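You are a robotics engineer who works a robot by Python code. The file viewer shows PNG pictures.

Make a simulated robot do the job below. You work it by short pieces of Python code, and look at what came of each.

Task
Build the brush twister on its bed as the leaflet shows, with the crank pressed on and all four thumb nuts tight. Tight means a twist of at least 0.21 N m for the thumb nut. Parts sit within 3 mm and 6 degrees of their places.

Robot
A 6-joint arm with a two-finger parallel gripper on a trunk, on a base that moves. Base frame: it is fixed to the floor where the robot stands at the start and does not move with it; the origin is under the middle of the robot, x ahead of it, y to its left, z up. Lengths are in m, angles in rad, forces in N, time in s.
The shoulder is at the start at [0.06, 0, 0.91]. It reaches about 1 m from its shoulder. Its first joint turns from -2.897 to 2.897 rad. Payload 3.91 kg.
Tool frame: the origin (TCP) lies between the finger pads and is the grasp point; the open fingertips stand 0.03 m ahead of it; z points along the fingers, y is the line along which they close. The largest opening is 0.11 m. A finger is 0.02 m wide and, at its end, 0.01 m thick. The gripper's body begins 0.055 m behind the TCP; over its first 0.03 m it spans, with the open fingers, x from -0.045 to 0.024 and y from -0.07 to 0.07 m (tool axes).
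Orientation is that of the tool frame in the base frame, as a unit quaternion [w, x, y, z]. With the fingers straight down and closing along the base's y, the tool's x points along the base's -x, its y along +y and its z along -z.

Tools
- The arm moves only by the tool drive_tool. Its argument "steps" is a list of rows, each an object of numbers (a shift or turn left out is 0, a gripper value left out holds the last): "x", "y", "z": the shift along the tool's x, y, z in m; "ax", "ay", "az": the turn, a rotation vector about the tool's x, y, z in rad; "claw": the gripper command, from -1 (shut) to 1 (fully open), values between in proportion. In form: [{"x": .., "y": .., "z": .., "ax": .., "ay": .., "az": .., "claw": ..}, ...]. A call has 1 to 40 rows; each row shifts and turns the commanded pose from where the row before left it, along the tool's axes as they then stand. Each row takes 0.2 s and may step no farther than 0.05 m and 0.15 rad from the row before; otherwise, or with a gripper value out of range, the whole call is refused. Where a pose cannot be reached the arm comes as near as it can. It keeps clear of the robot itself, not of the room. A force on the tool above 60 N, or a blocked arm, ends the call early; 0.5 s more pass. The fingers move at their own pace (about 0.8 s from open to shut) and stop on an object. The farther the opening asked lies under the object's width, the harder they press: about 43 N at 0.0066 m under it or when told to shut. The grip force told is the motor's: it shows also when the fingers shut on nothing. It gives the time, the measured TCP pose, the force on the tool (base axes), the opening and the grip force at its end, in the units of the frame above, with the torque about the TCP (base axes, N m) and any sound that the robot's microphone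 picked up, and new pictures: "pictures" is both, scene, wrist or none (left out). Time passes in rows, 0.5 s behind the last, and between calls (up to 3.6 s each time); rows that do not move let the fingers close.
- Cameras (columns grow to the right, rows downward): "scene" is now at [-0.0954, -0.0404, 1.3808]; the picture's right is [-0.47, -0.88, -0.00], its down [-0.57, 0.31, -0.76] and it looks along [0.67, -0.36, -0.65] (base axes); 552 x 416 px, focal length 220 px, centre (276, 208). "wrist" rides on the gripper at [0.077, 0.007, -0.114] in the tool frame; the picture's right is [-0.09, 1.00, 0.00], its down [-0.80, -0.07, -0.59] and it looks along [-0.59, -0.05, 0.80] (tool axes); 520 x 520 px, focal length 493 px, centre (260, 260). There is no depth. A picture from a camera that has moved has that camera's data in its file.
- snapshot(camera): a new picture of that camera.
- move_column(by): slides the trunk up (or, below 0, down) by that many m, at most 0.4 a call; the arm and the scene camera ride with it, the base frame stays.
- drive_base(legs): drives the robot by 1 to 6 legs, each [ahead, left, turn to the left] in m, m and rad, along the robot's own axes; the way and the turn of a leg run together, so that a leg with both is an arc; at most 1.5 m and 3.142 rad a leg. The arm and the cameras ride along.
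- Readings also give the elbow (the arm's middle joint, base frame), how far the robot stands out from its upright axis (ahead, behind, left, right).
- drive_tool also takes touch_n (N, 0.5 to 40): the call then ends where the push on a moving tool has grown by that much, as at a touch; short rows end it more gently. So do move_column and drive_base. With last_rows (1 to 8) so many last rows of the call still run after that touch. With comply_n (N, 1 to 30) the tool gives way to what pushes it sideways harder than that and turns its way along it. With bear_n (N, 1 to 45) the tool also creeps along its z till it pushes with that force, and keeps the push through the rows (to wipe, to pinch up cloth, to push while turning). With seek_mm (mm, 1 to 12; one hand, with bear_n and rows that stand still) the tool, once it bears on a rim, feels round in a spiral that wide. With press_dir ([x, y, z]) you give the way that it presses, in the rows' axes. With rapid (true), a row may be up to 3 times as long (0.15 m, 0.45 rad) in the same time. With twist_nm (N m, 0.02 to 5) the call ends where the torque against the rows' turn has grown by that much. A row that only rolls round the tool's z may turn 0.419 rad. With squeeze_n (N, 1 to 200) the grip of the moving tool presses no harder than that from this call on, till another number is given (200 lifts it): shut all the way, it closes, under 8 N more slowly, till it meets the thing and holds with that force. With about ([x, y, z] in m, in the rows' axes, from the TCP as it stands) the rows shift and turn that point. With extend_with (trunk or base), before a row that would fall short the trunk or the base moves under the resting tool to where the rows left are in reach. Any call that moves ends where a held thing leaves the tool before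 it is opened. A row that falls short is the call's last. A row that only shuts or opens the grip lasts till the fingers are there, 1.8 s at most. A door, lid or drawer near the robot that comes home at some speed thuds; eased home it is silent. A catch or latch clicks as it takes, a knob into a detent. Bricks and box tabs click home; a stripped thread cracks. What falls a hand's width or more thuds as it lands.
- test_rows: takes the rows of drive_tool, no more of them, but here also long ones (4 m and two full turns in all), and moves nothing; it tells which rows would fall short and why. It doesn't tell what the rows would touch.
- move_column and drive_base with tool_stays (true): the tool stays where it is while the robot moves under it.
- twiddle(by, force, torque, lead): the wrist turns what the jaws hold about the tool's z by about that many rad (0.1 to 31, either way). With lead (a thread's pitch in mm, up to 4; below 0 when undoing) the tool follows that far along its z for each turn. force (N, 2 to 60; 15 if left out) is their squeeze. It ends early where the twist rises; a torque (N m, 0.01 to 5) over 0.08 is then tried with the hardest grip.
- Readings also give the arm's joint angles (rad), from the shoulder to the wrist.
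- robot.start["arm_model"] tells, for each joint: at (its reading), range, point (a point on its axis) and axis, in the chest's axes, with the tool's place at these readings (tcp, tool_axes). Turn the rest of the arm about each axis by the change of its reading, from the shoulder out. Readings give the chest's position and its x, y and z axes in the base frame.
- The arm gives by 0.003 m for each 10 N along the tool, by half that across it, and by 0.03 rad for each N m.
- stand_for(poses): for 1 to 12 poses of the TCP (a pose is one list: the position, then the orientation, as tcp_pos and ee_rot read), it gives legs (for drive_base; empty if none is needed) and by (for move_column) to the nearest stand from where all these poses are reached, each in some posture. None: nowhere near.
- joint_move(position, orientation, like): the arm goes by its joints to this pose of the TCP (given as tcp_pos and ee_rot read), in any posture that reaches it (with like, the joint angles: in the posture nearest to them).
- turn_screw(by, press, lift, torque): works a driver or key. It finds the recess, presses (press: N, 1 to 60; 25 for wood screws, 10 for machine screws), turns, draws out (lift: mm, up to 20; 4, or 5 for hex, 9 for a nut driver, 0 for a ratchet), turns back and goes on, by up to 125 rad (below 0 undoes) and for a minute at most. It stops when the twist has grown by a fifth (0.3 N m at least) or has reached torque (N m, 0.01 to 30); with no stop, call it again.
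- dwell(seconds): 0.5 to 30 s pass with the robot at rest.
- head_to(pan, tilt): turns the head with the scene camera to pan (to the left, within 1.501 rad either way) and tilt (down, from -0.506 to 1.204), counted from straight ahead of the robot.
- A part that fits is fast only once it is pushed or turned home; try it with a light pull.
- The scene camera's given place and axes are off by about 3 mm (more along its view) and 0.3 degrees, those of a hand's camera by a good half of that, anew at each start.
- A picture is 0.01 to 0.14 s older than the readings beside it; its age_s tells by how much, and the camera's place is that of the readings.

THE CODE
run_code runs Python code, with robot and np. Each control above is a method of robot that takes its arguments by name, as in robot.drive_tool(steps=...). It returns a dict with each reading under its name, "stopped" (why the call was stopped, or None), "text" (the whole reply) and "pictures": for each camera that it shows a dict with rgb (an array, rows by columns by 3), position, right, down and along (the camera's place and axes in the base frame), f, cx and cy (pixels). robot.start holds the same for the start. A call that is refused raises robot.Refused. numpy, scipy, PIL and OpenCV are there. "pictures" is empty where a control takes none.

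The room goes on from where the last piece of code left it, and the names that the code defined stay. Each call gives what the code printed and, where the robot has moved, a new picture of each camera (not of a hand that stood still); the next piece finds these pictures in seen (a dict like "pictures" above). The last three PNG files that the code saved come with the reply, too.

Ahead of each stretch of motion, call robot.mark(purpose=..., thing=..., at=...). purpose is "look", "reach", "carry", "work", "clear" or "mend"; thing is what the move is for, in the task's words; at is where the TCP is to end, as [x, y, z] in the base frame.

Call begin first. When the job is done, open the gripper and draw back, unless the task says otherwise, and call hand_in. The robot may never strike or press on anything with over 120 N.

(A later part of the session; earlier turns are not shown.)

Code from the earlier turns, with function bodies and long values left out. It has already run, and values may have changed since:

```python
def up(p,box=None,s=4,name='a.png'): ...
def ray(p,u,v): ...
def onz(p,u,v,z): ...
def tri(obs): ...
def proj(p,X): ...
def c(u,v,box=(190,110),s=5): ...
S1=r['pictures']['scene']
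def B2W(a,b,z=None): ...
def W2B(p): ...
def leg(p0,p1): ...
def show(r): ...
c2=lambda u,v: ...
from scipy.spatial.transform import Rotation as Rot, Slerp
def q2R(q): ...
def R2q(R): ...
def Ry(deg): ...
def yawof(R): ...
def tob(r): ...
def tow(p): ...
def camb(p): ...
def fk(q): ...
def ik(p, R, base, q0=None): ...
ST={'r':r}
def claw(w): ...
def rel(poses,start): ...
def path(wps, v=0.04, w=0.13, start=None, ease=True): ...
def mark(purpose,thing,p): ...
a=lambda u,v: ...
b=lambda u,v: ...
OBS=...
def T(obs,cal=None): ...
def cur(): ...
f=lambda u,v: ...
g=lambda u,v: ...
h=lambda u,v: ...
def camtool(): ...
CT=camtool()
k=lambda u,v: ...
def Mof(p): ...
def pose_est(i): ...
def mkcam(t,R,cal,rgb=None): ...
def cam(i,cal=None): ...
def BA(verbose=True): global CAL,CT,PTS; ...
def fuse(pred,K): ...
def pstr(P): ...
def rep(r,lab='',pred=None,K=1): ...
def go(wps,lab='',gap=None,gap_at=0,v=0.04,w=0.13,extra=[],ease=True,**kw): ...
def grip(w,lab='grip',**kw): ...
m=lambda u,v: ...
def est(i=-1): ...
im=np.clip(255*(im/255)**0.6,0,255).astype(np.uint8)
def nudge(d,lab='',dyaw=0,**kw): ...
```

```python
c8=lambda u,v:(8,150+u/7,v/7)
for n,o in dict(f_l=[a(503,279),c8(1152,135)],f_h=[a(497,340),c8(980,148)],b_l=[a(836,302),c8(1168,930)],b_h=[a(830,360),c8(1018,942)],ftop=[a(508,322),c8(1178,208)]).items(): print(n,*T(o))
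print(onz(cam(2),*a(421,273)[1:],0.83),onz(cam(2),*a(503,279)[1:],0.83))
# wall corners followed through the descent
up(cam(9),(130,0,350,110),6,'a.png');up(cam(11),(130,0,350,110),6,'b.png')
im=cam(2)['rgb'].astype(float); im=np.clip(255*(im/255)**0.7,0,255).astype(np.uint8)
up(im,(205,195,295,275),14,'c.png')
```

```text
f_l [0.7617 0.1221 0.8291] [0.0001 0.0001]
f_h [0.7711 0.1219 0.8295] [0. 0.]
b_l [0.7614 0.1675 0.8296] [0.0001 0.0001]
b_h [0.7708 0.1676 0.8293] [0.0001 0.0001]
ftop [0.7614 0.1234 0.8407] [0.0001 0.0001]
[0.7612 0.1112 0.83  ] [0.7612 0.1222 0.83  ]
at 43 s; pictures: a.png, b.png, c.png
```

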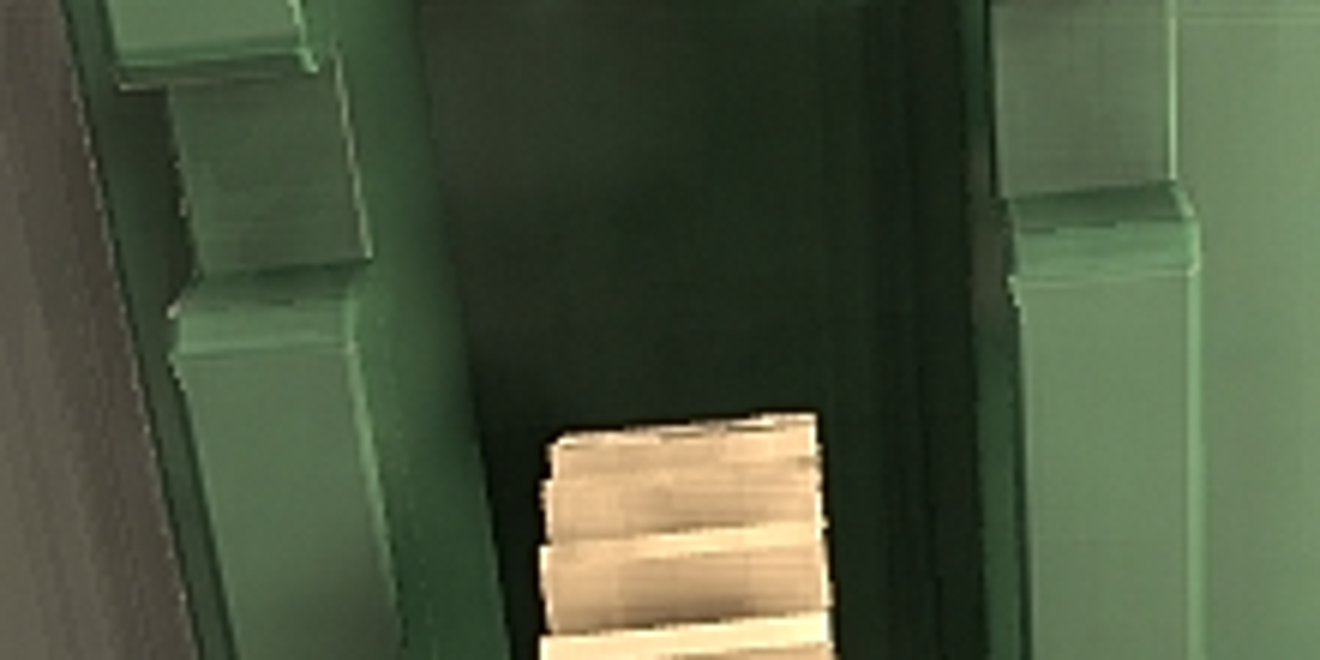

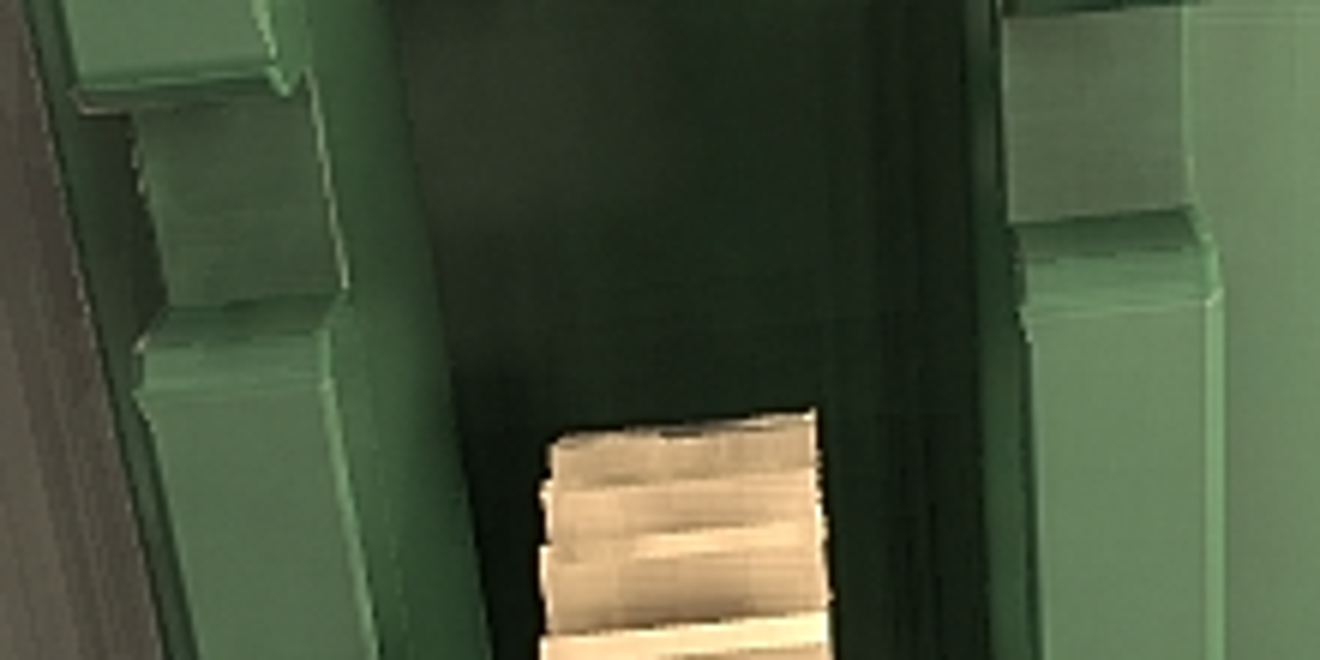

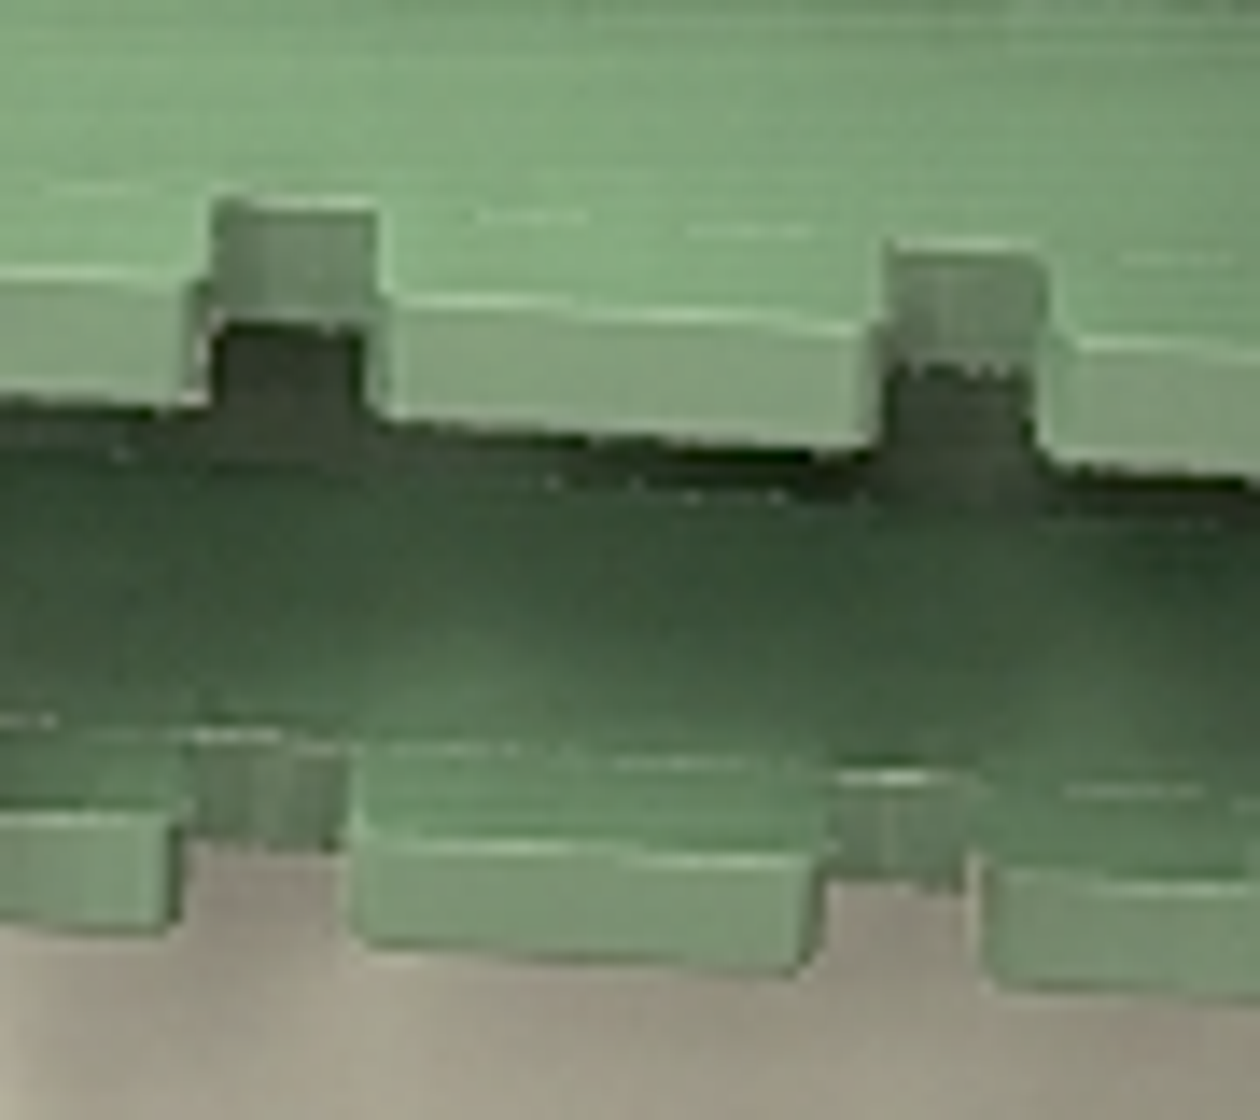

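```python
r=nudge([(0,-0.8,-0.5),(0,-0.8,-6)],'gear seat3',v=0.001,ease=False,touch_n=6)
up(cam(-1),(100,80,380,260),5,'a.png')
```

```text
[12] gear seat3 t 44.5 stop stopped in row 6: the force on the tool changed by as much as was asked; the commanded pose now lies on the row's line, as far along as the tool got | meas [788.5 161.9 882.7] yaw 0.43 tilt [-0.11  0.23] | F [-0.  -1.3 -0.2] T [-0.06  0.02 -0.05] gap 0.0132 gf 25.3 j6 -0.752 cz 1.1194
   > stopped in row 6: the force on the tool changed by as much as was asked; the commanded pose now lies on the row's line, as far along as the tool got
at 45 s; pictures: scene, wrist, a.png
```

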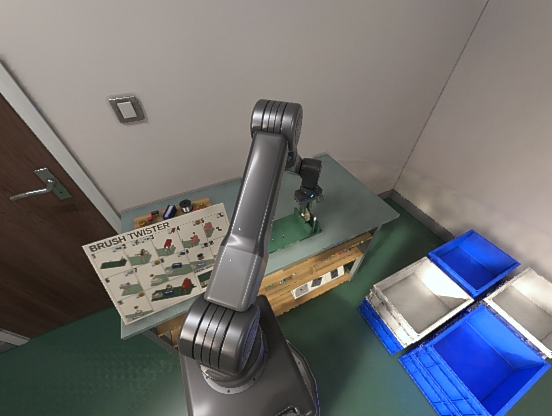

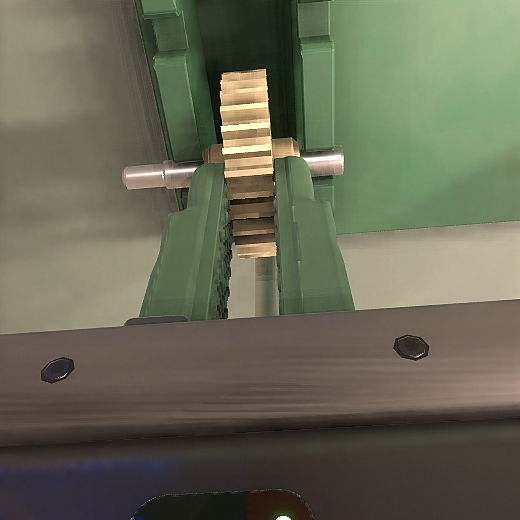

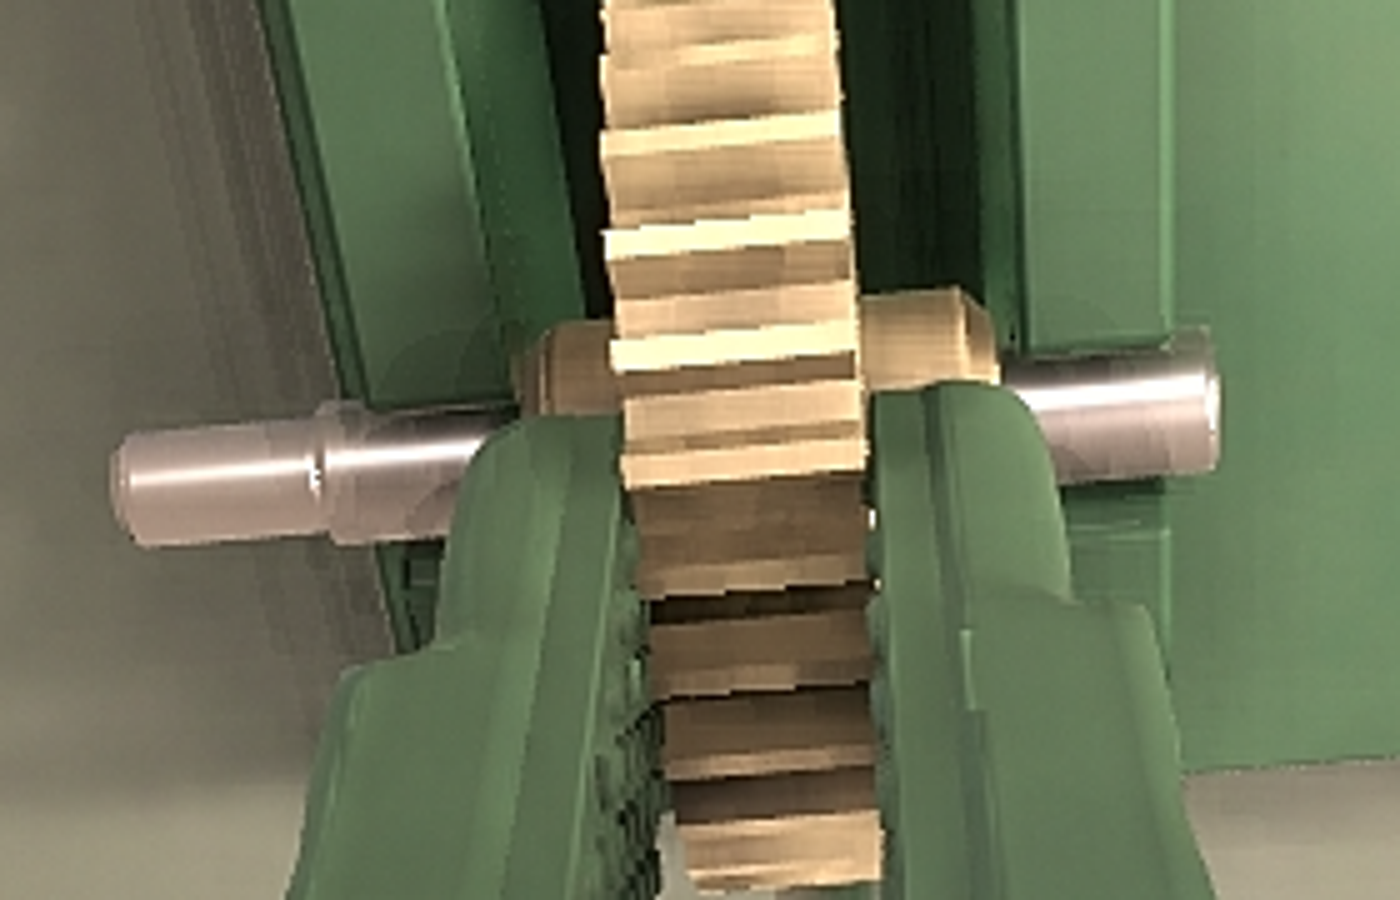

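```python
mark('clear','big gear shaft',(0.788,0.162,0.96))
s=cur()
rows,poses=path([((s[0][0],s[0][1],0.96),0.4)],v=0.03)
r=robot.drive_tool(steps=[{'claw':claw(0.034)}]+rows,pictures='wrist');rep(r,'gear left',poses[-1],0.5)
up(cam(-1),(110,0,400,260),4,'a.png')
up(cam(4),(335,25,490,100),10,'b.png')
up(S1,(70,265,120,315),16,'c.png')
```

```text
[13] gear left t 46.6 stop None | meas [788.9 162.4 958.2] yaw 0.37 tilt [ 0.25 -0.01] | F [-0.2  0.2  0.1] T [ 0.02 -0.01  0.02] gap 0.0343 gf 0.0 j6 -0.752 cz 1.1194
    aim [788.5 161.9 960. ] yaw 0.40 tilt [0. 0.]
at 47 s; pictures: scene, wrist, a.png, b.png, c.png
```

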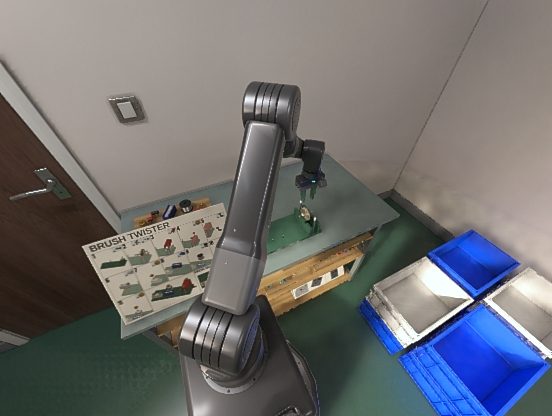

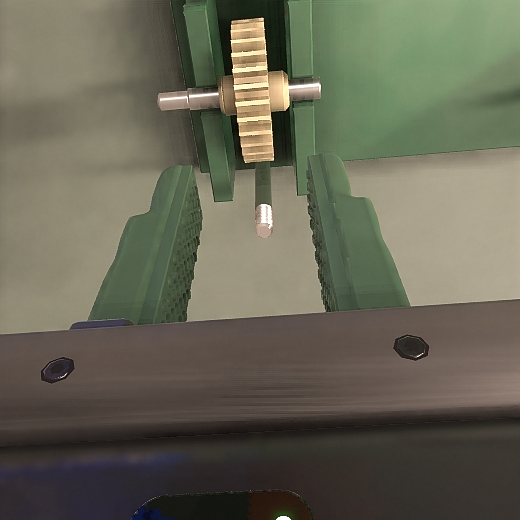

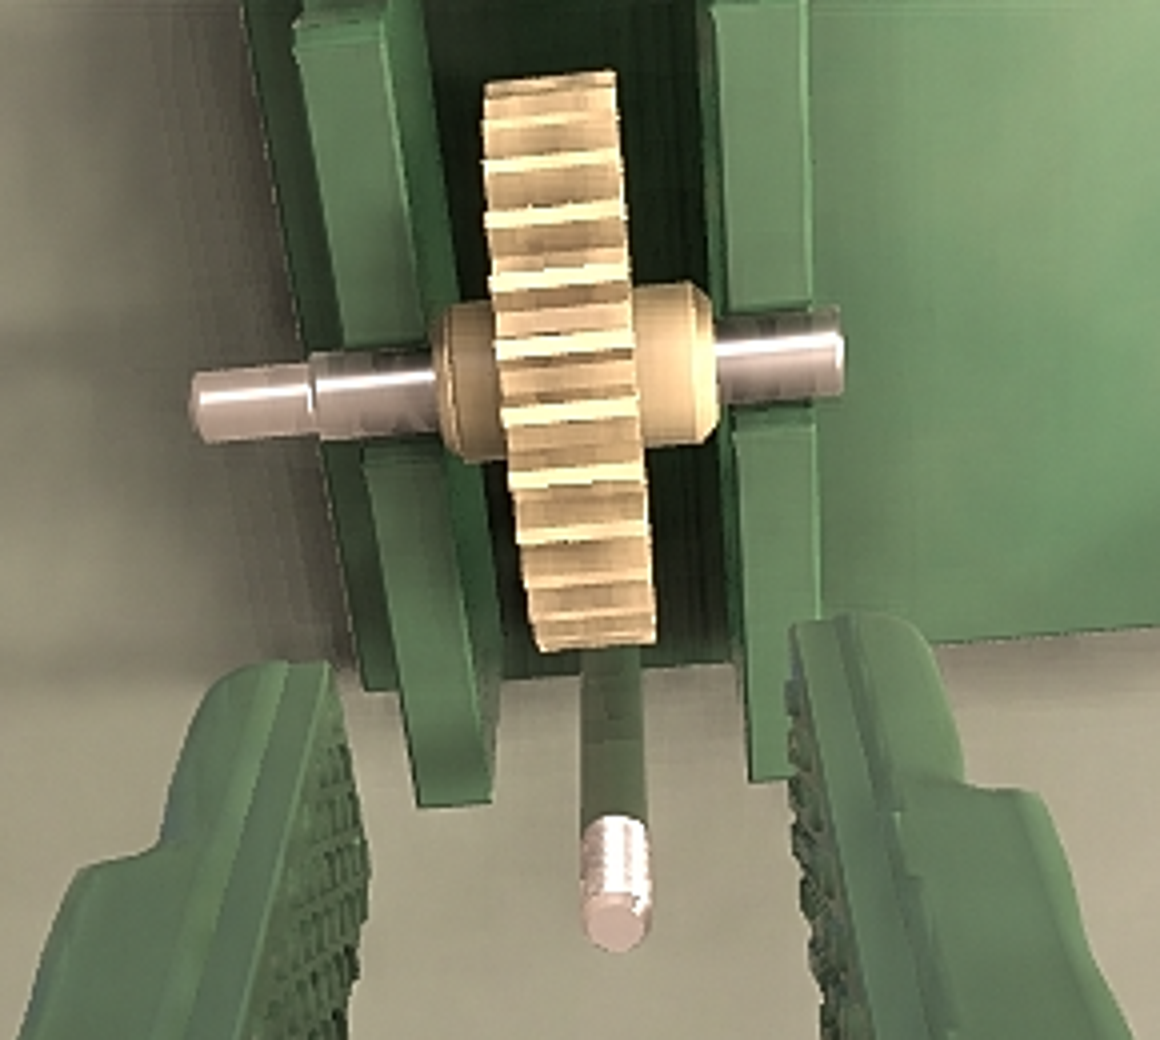

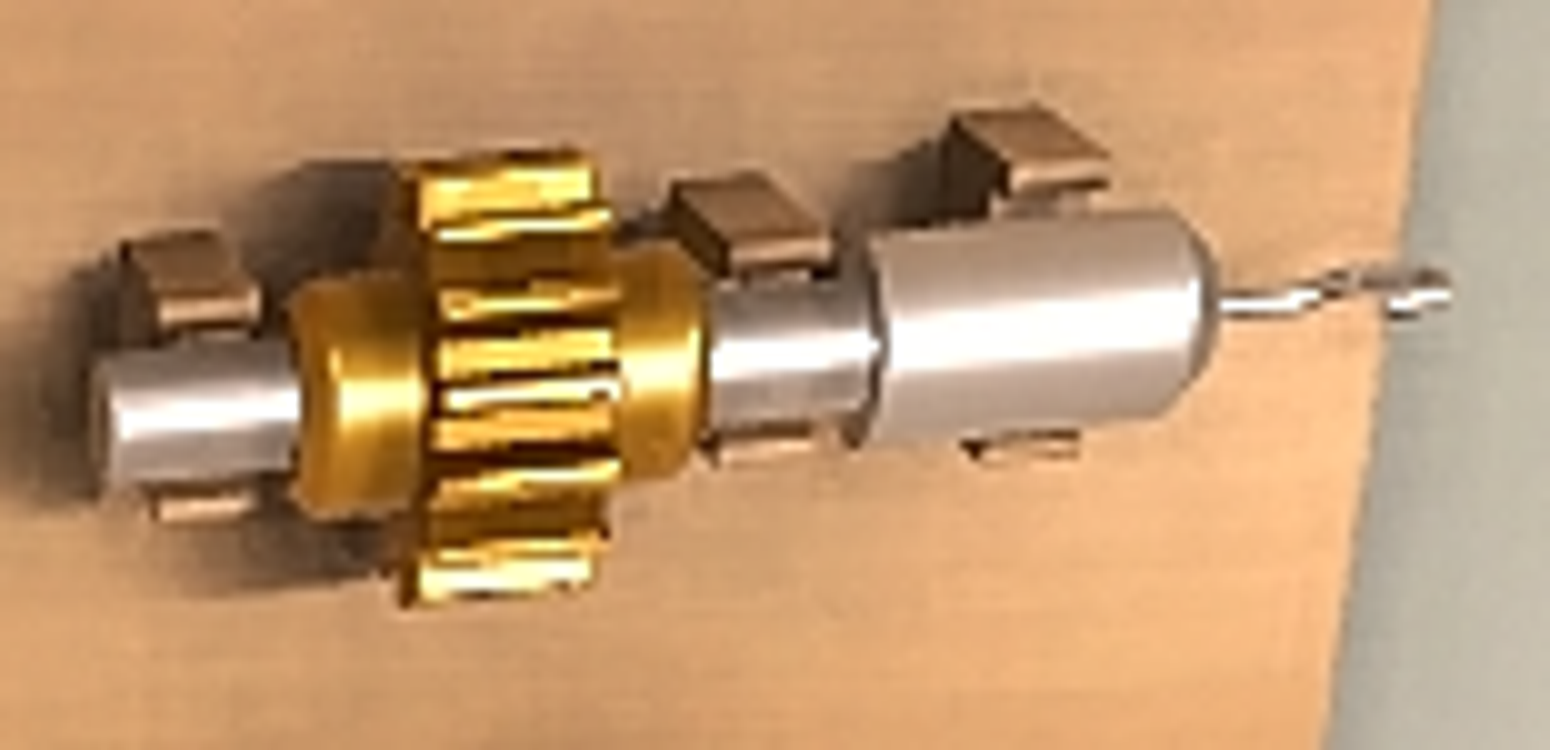

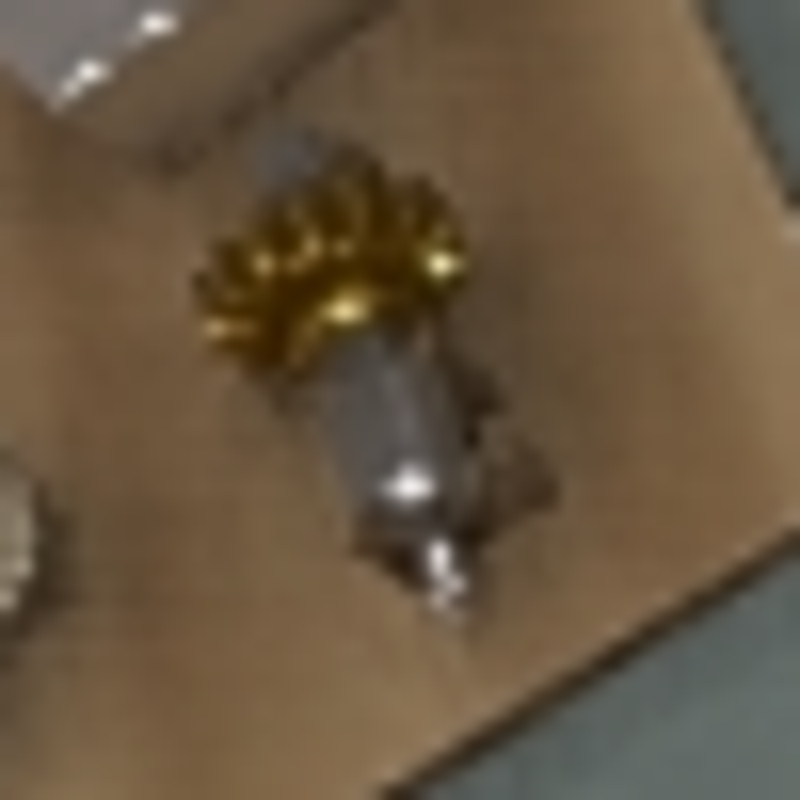

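```python
m=lambda u,v:(13,110+u/4,v/4)
OBS['studB'].append(m(615,928));OBS['A5h'].append(m(750,781));OBS['A2h'].append(m(714,12));OBS['B2h'].append(m(294,52));OBS['B2l'].append(m(382,44))
BA(False)
def hit(ray1,P,Q=(0,0,1)):
    o,d=ray1;Q=np.array(Q,float);s=np.linalg.lstsq(np.c_[d,-Q],np.array(P)-o,rcond=None)[0];return P+s[1]*Q,np.linalg.norm(o+s[0]*d-P-s[1]*Q)
n=lambda u,v:(335+u/10,25+v/10)
C=cam(4);zt=0.788
for base,top in [((950,114),(1012,172)),((1040,106),(1110,160)),((672,182),(730,252)),((762,174),(830,240)),((122,242),(160,302)),((218,232),(260,292))]:
    P=onz(C,*n(*base),zt);print(P*1000,hit(ray(C,*n(*top)),P))
for z in(0.803,0.807,0.811):
    print(z,[np.round(onz(C,*n(*uv),z)*1000,1) for uv in [(100,420),(300,400),(700,358),(870,342),(1205,312)]])
for z in(0.8,0.804,0.808):
    print(z,[np.round(onz(C,*n(*uv),z)*1000,1) for uv in [(1060,166),(1028,458),(210,298),(205,520)]])
print('gear seated',[np.round(onz(cam(13),*m(*uv)[1:],0.8343)*1000,1) for uv in [(190,406),(312,398),(437,388),(717,361),(843,350)]])
```

```text
cal mm/mrad [-0.829   2.7254  0.9251 -2.7984  2.7894  1.1777] finger [-0.4512  1.1037 -0.2171] cost 48.01077649410661 245
[ 98.4667 297.5144 788.    ] (array([0.0985, 0.2975, 0.8067]), np.float64(0.00047131434101876175))
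[ 91.1565 297.5693 788.    ] (array([0.0912, 0.2976, 0.8069]), np.float64(7.989946700117605e-05))
[120.8605 300.7313 788.    ] (array([0.1209, 0.3007, 0.8095]), np.float64(0.0006142297829367593))
[113.4765 300.7838 788.    ] (array([0.1135, 0.3008, 0.8099]), np.float64(0.00013600504806875795))
[166.248  301.2869 788.    ] (array([0.1662, 0.3013, 0.808 ]), np.float64(0.00014604202120887112))
[158.2824 301.2268 788.    ] (array([0.1583, 0.3012, 0.8081]), np.float64(0.0001320590159721895))
0.803 [array([170.1, 311.3, 803. ]), array([153.8, 311.2, 803. ]), array([121.3, 310.9, 803. ]), array([107.6, 310.9, 803. ]), array([ 80.7, 311. , 803. ])]
0.807 [array([170.7, 310.2, 807. ]), array([154.5, 310.1, 807. ]), array([122.3, 309.8, 807. ]), array([108.8, 309.8, 807. ]), array([ 82.1, 309.9, 807. ])]
0.811 [array([171.2, 309.1, 811. ]), array([155.2, 309. , 811. ]), array([123.4, 308.7, 811. ]), array([109.9, 308.7, 811. ]), array([ 83.5, 308.8, 811. ])]
0.8 [array([ 92.8, 299.4, 800. ]), array([ 92.6, 322.3, 800. ]), array([160.8, 303.3, 800. ]), array([160.8, 321.1, 800. ])]
0.804 [array([ 94.1, 298.4, 804. ]), array([ 94. , 321.1, 804. ]), array([161.5, 302.3, 804. ]), array([161.5, 319.9, 804. ])]
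0.808 [array([ 95.5, 297.5, 808. ]), array([ 95.3, 319.9, 808. ]), array([162.1, 301.3, 808. ]), array([162.1, 318.7, 808. ])]
gear seated [array([835.9, 162. , 834.3]), array([821.1, 162.3, 834.3]), array([805.9, 162.4, 834.3]), array([772.2, 162. , 834.3]), array([757.2, 161.9, 834.3])]
at 47 s; pictures: none, as the robot has not moved
```

```python
mark('reach','hook shaft with pinion',(0.139,0.3095,0.85))
r=go([((0.74,0.21,0.99),0),((0.55,0.32,1.0),0),((0.26,0.325,0.98),0),((0.15,0.312,0.94),0),((0.139,0.310,0.905),0)],'pin above',gap=0.026)
up(cam(-1),(100,0,520,300),3,'a.png')
```

```text
[14] pin above t 52.1 stop None | meas [139.2 310.2 900.5] yaw -0.16 tilt [ 0.22 -0.59] | F [ 0.2  0.8 -0.2] T [0.01 0.01 0.  ] gap 0.0267 gf 0.0 j6 0.461 cz 1.12
    aim [139. 310. 905.] yaw 0.00 tilt [0. 0.]
at 52 s; pictures: scene, wrist, a.png
```

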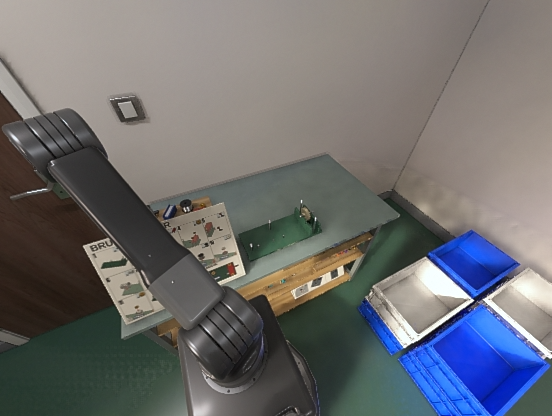

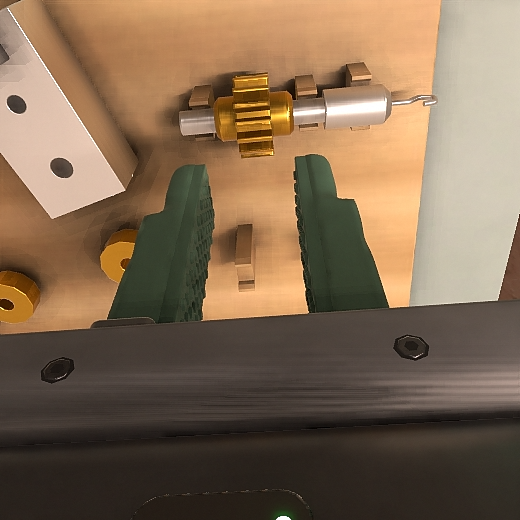

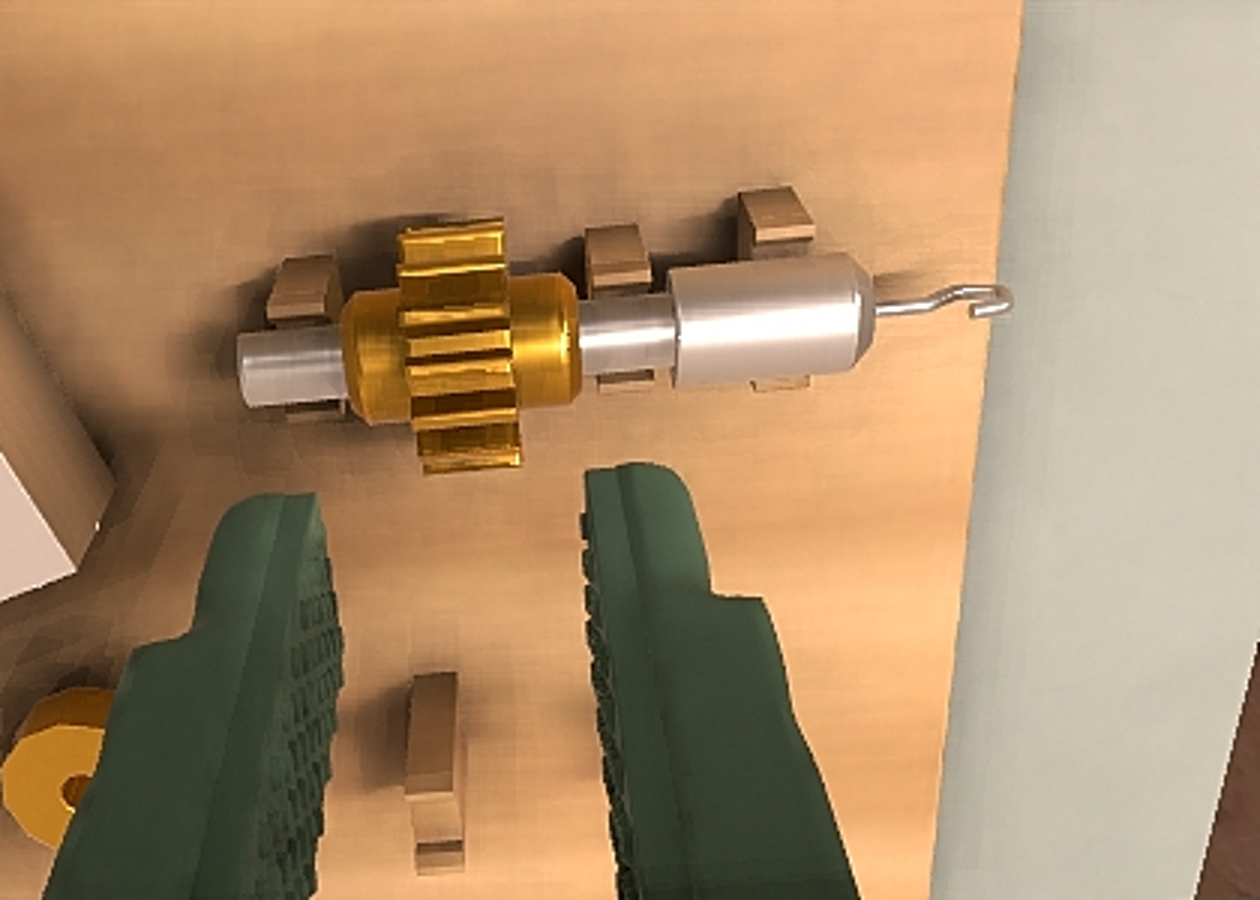

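```python
m=lambda u,v:(14,100+u/3,v/3); n4=lambda u,v:(4,335+u/10,25+v/10)
OBS.update(r1a=[n4(950,114),m(738,193)],r1b=[n4(1040,106),m(791,185)],r2a=[n4(672,182),m(583,229)],r2b=[n4(762,174),m(636,223)],r3a=[n4(122,242),m(286,259)],r3b=[n4(218,232),m(333,255)],
 r1t=[n4(1012,172),m(753,228)],pend=[n4(100,420),m(240,372)],ptip=[n4(1450,288),m(1013,296)],blockd=[f(932,313),(14,125.3,190.3)],bh1=[f(797,165),(14,16.5,104)],bh2=[f(839,273),(14,62,167.5)])
OBS['blockc'].append((14,51.5,217.3))
BA(False)
for k_ in ['r1a','r1b','r2a','r2b','r3a','r3b','r1t','pend','ptip','blockc','blockd','bh1','bh2','nut1','nut2','gend','gshort','blue1','trayc']: print(k_,PTS[k_]*1000)
print(pstr(est()))
for z in (0.806,0.809): print([np.round(onz(cam(14),*m(*uv)[1:],z)*1000,1) for uv in [(240,372),(343,360),(581,338),(676,330),(875,312)]])
```

```text
cal mm/mrad [-0.8317  2.7741  0.9125 -2.473   2.8622  1.1586] finger [-0.4479  1.1063 -0.2188] cost 49.986764545917694 301
r1a [ 98.1246 297.9037 786.2583]
r1b [ 89.7206 298.573  782.5428]
r2a [121.2282 300.44   788.4353]
r2b [113.1905 301.0502 785.8641]
r3a [166.2672 301.4641 786.33  ]
r3b [158.7144 300.7416 788.9574]
r1t [ 98.3682 297.9246 804.0536]
pend [171.4031 309.1621 810.9856]
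ptip [ 61.4778 310.7543 803.4778]
blockc [238.1582 345.8521 817.7351]
blockd [200.336  334.8871 817.5186]
bh1 [234.376  292.8229 816.9319]
bh2 [225.2717 321.7021 817.0146]
nut1 [100.7033 466.6402 805.3764]
nut2 [214.5729 383.7916 806.6969]
gend [175.4252 382.1122 827.7701]
gshort [ 98.5841 382.3482 826.2893]
blue1 [217.8572 425.6085 791.2438]
trayc [ 57.8923 533.2276 786.2099]
[138.9 310.4 900.4] yaw -0.18 tilt [ 0.23 -0.57]
[array([172.4, 311. , 806. ]), array([157.3, 310.6, 806. ]), array([122.9, 310.4, 806. ]), array([109.4, 310.5, 806. ]), array([ 81.3, 310.4, 806. ])]
[array([171.8, 309.9, 809. ]), array([156.9, 309.5, 809. ]), array([123. , 309.3, 809. ]), array([109.6, 309.4, 809. ]), array([ 82. , 309.3, 809. ])]
at 52 s; pictures: none, as the robot has not moved
```

```python
ST['cmd']=est()
r=go([((0.140,0.3102,0.875),0),((0.140,0.3102,0.854),0)],'pin down',gap=0.022,v=0.02)
r=go([((0.140,0.3102,0.841),0)],'pin touch',v=0.002,ease=False,touch_n=2)
up(cam(-1),(130,60,480,280),4,'a.png')
```

```text
[15] pin down t 53.5 stop None | meas [141.3 311.7 854.7] yaw 0.30 tilt [-0.27  0.1 ] | F [ 0.8 -0.2 -0.4] T [-0.02  0.01  0.03] gap 0.0223 gf 0.1 j6 0.436 cz 1.1201
    aim [140.  310.2 854. ] yaw 0.00 tilt [0. 0.]
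[16] pin touch t 55.0 stop stopped in row 5: the force on the tool changed by as much as was asked; the commanded pose now lies on the row's line, as far along as the tool got | meas [139.6 309.9 848.6] yaw 0.32 tilt [-0.32  0.06] | F [-0.8  0.4  0. ] T [ 0.02 -0.01 -0.01] gap 0.0223 gf 0.0 j6 0.438 cz 1.12
   > stopped in row 5: the force on the tool changed by as much as was asked; the commanded pose now lies on the row's line, as far along as the tool got
at 55 s; pictures: scene, wrist, a.png
```

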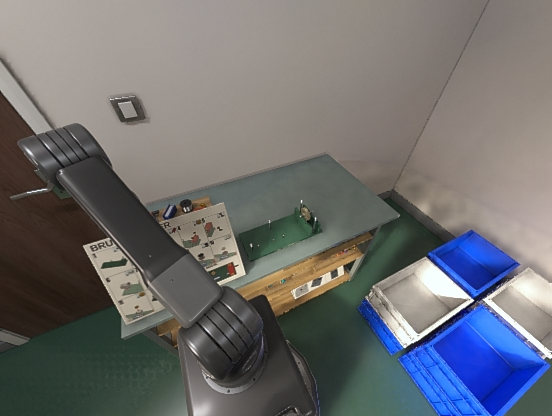

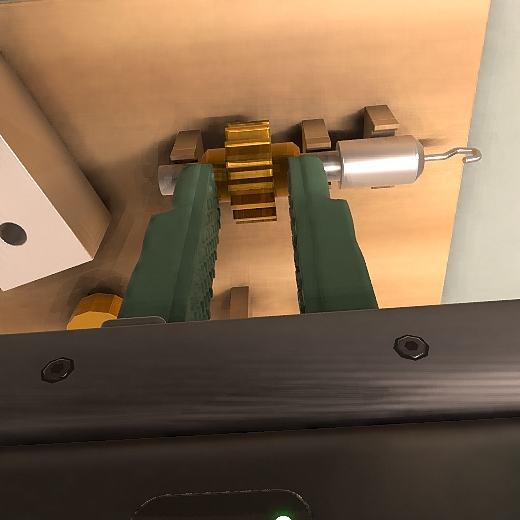

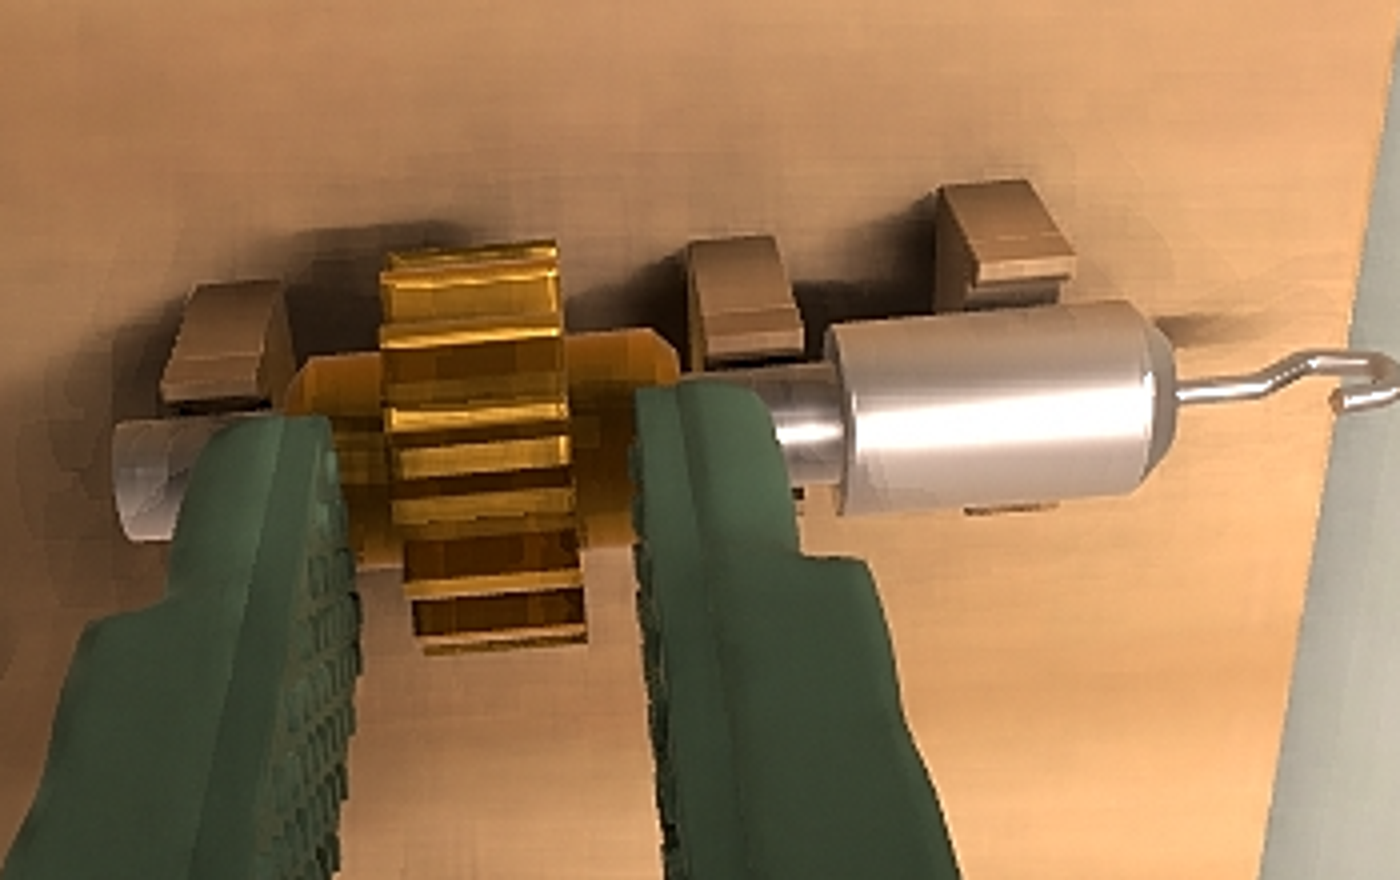

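```python
mark('work','hook shaft with pinion',(0.140,0.310,0.8486))
r=grip(0,squeeze_n=30)
mark('carry','hook shaft with pinion',(0.7886,0.117,0.875))
r=nudge([(0,0,35)],'pin up',v=0.015)
up(cam(-1),(130,60,500,280),4,'a.png')
```

```text
[17] grip t 55.9 stop None | meas [139.5 310.1 849.4] yaw 0.29 tilt [-0.08  0.43] | F [-0.2 -0.3 -0.2] T [ 0.01 -0.01  0.  ] gap 0.0135 gf 21.6 j6 0.431 cz 1.12
    aim [139.6 309.9 848.6] yaw 0.32 tilt [-0.32  0.06]
   > mean force: [0.07, 0.27, -0.19]
[18] pin up t 57.2 stop None | meas [140.3 310.3 883.4] yaw 0.26 tilt [-0.13  0.34] | F [-0.2 -0.3 -0.7] T [ 0.01 -0.01  0.  ] gap 0.0134 gf 27.2 j6 0.433 cz 1.12
    aim [139.5 310.  883.9] yaw 0.31 tilt [-0.23  0.21]
at 57 s; pictures: scene, wrist, a.png
```

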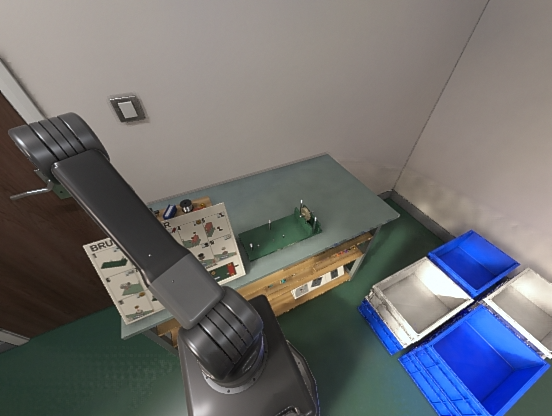

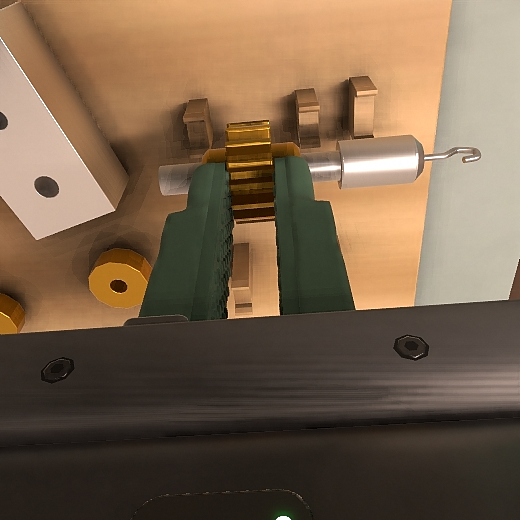

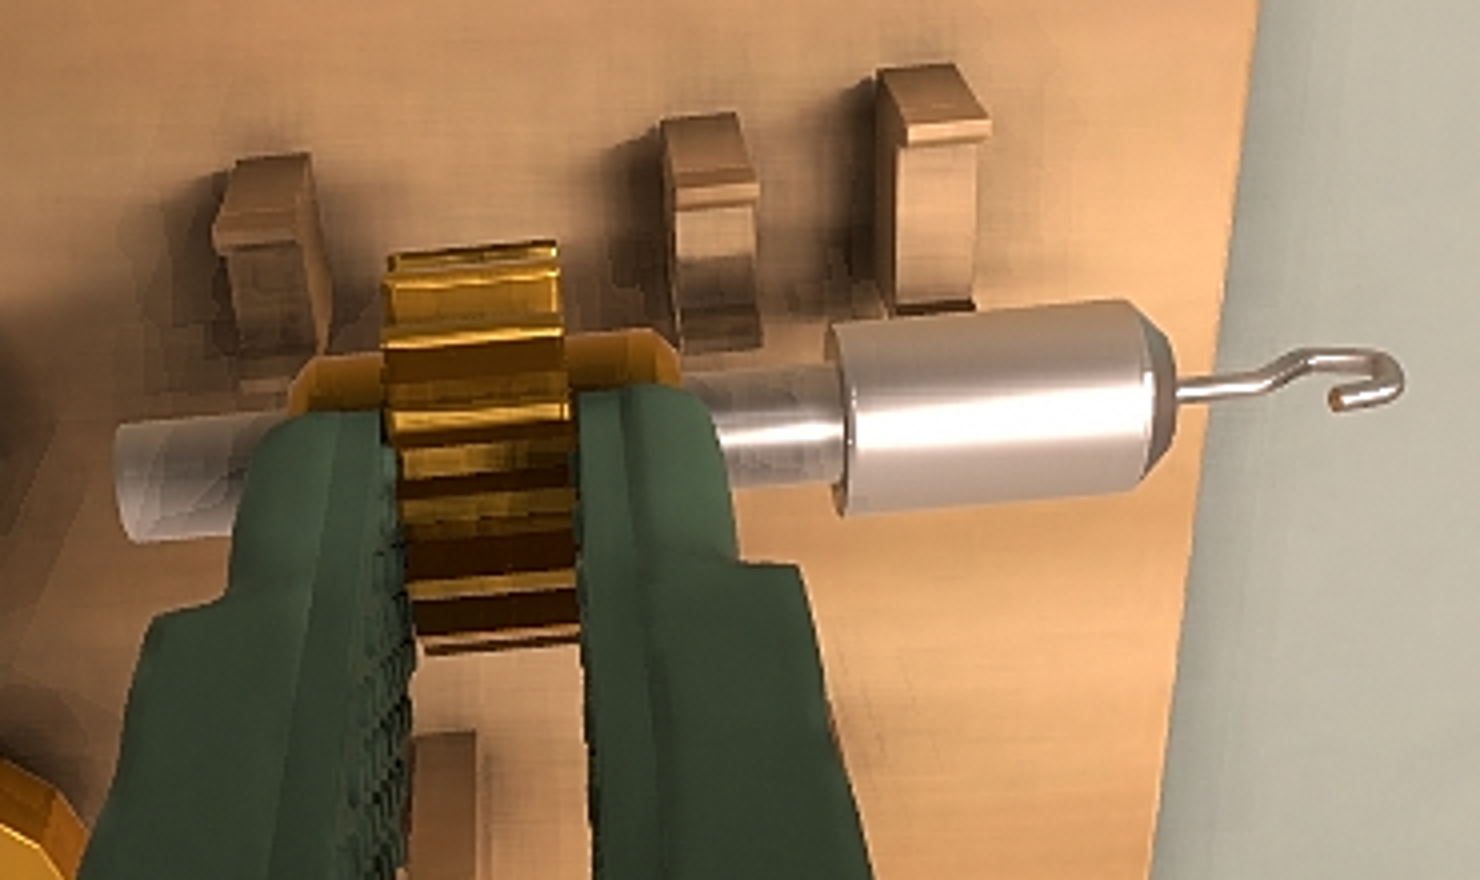

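```python
for zz in(0.040,0.042): print([np.round(onz(CT,130+u/4,60+v/4,zz)*1000,1) for u,v in [(118,485),(838,422),(1178,392)]])
r=go([((0.145,0.315,0.93),0),((0.28,0.33,0.99),0),((0.58,0.31,1.01),0),((0.765,0.135,0.995),0.4),((0.7888,0.117,0.96),0.4),((0.7888,0.117,0.915),0.4)],'pin over')
up(cam(-1),(130,20,450,300),4,'a.png')
```

```text
[array([  0.1, -32.5,  40. ]), array([ 0.4, 29.4, 40. ]), array([ 0.6, 57.8, 40. ])]
[array([ -0.9, -33.1,  42. ]), array([-0.6, 29.7, 42. ]), array([-0.4, 58.4, 42. ])]
[19] pin over t 62.5 stop None | meas [790.4 114.6 913.6] yaw 0.22 tilt [ 0.14 -0.03] | F [ 0.1 -0.1 -1.4] T [ 0.01 -0.01 -0.01] gap 0.0134 gf 27.3 j6 -0.806 cz 1.1193
    aim [788.8 117.  915. ] yaw 0.40 tilt [0. 0.]
at 62 s; pictures: scene, wrist, a.png
```

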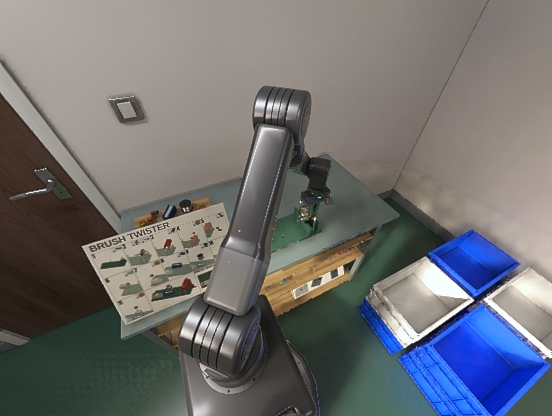

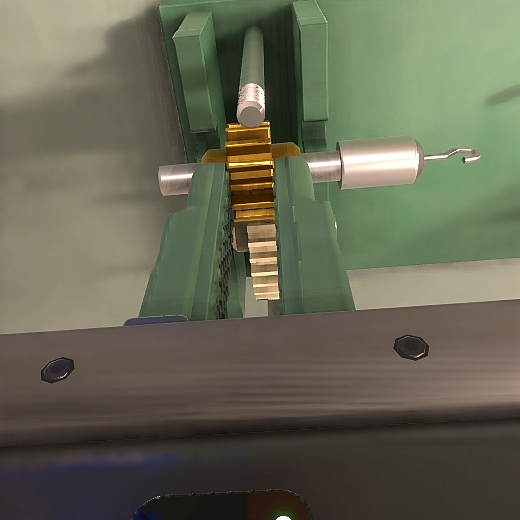

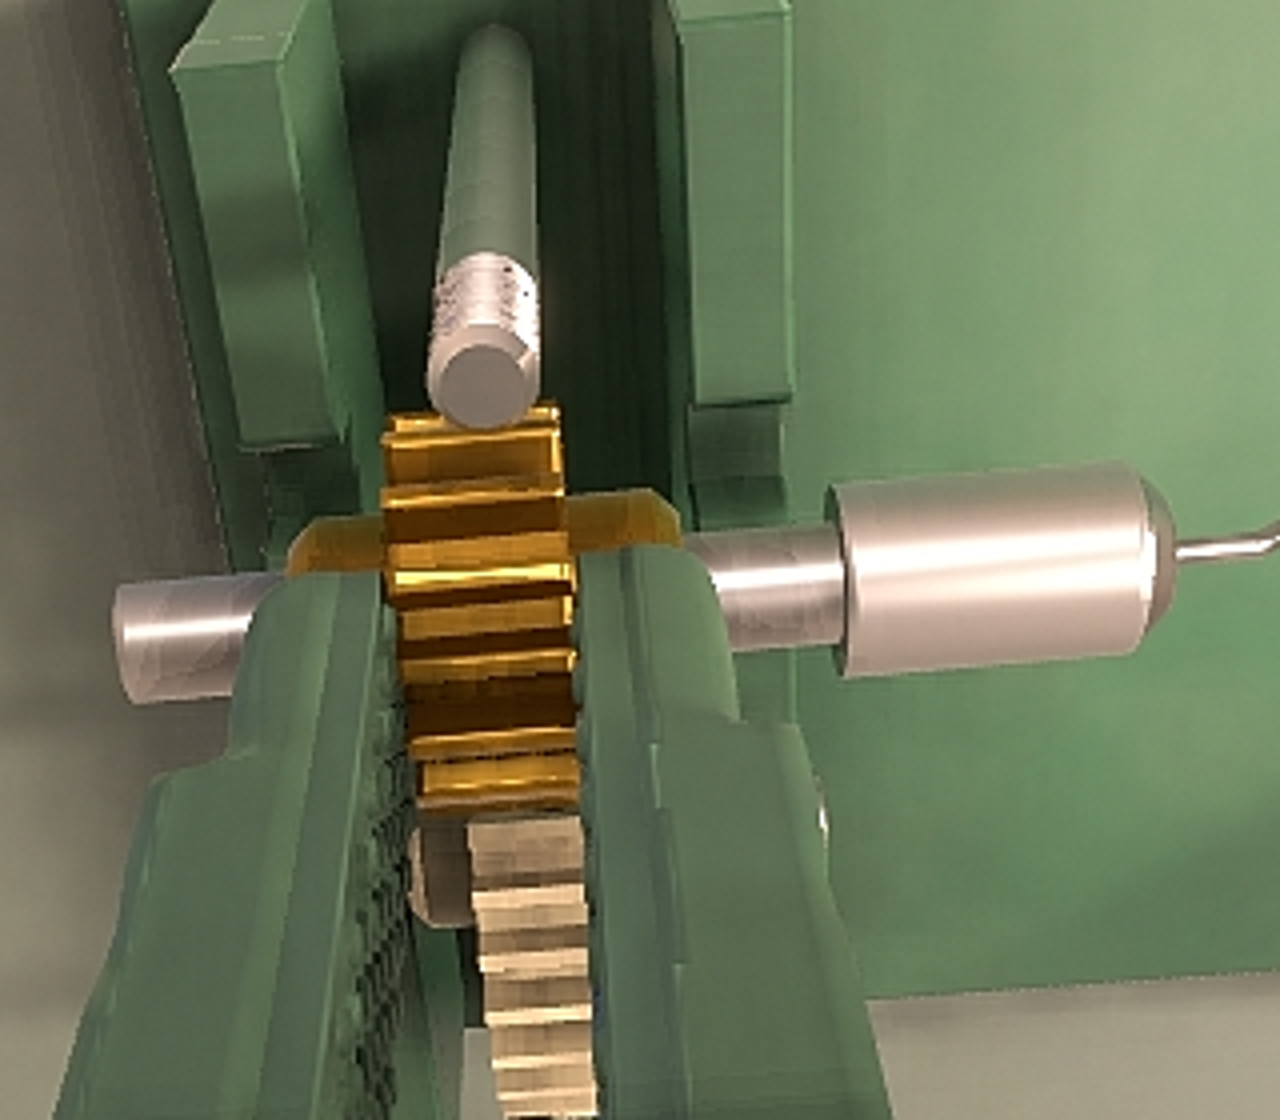

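```python
m=lambda u,v:(19,130+u/4,20+v/4)
for k_,uv in dict(studF=(484,386),A0h=(680,22),A0l=(790,12),B0h=(173,69),A1h=(694,404),A1l=(793,398),B1h=(240,447),B1l=(344,438)).items(): OBS[k_].append(m(*uv))
BA(False);print(pstr(est()))
for k_ in ['studF','studB','A0h','A1h','A2h','A3h','B1l','B2l']: print(k_,PTS[k_]*1000)
print(onz(cam(19),*m(735,478)[1:],0.8293)*1000)
```

```text
cal mm/mrad [-0.8207  2.7885  0.9577 -2.4529  2.6262  1.3282] finger [-0.4519  1.0968 -0.2256] cost 53.36610847005969 323
[790.9 114.6 913.4] yaw 0.21 tilt [ 0.16 -0.05]
studF [788.8585  88.5736 890.2505]
studB [788.076  204.5617 890.8299]
A0h [771.1799  76.0802 840.0039]
A1h [771.3111 110.5591 839.9012]
A2h [770.9119 123.4979 840.4082]
A3h [771.1532 154.9999 840.3435]
B1l [805.7098 111.2877 839.3747]
B2l [806.1009 123.9249 839.3276]
[766.4364 123.0284 829.3   ]
at 62 s; pictures: none, as the robot has not moved
```

```python
ST['cmd']=est()
r=go([((0.7886,0.1168,0.905),0.4),((0.7886,0.1168,0.898),0.4)],'pin low',v=0.008)
up(cam(-1),(130,60,450,260),4,'a.png')
r=go([((0.7886,0.1168,0.871),0.4)],'pin seat',v=0.002,ease=False,touch_n=4)
up(cam(-1),(130,60,450,260),4,'b.png')
```

```text
[20] pin low t 64.5 stop None | meas [786.4 116.8 898.6] yaw 0.29 tilt [ 0.11 -0.16] | F [-0.1 -0.1 -1.7] T [-0.   -0.04 -0.01] gap 0.0134 gf 27.5 j6 -0.798 cz 1.1192
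    aim [788.6 116.8 898. ] yaw 0.40 tilt [0. 0.]
[21] pin seat t 67.3 stop stopped in row 12: the force on the tool changed by as much as was asked; the commanded pose now lies on the row's line, as far along as the tool got | meas [788.  117.6 883. ] yaw 0.38 tilt [ 0.1 -0.3] | F [ 1.9 -0.8 -1.3] T [ 0.01 -0.09  0.02] gap 0.0134 gf 27.2 j6 -0.796 cz 1.1192
   > stopped in row 12: the force on the tool changed by as much as was asked; the commanded pose now lies on the row's line, as far along as the tool got
at 67 s; pictures: scene, wrist, a.png, b.png
```

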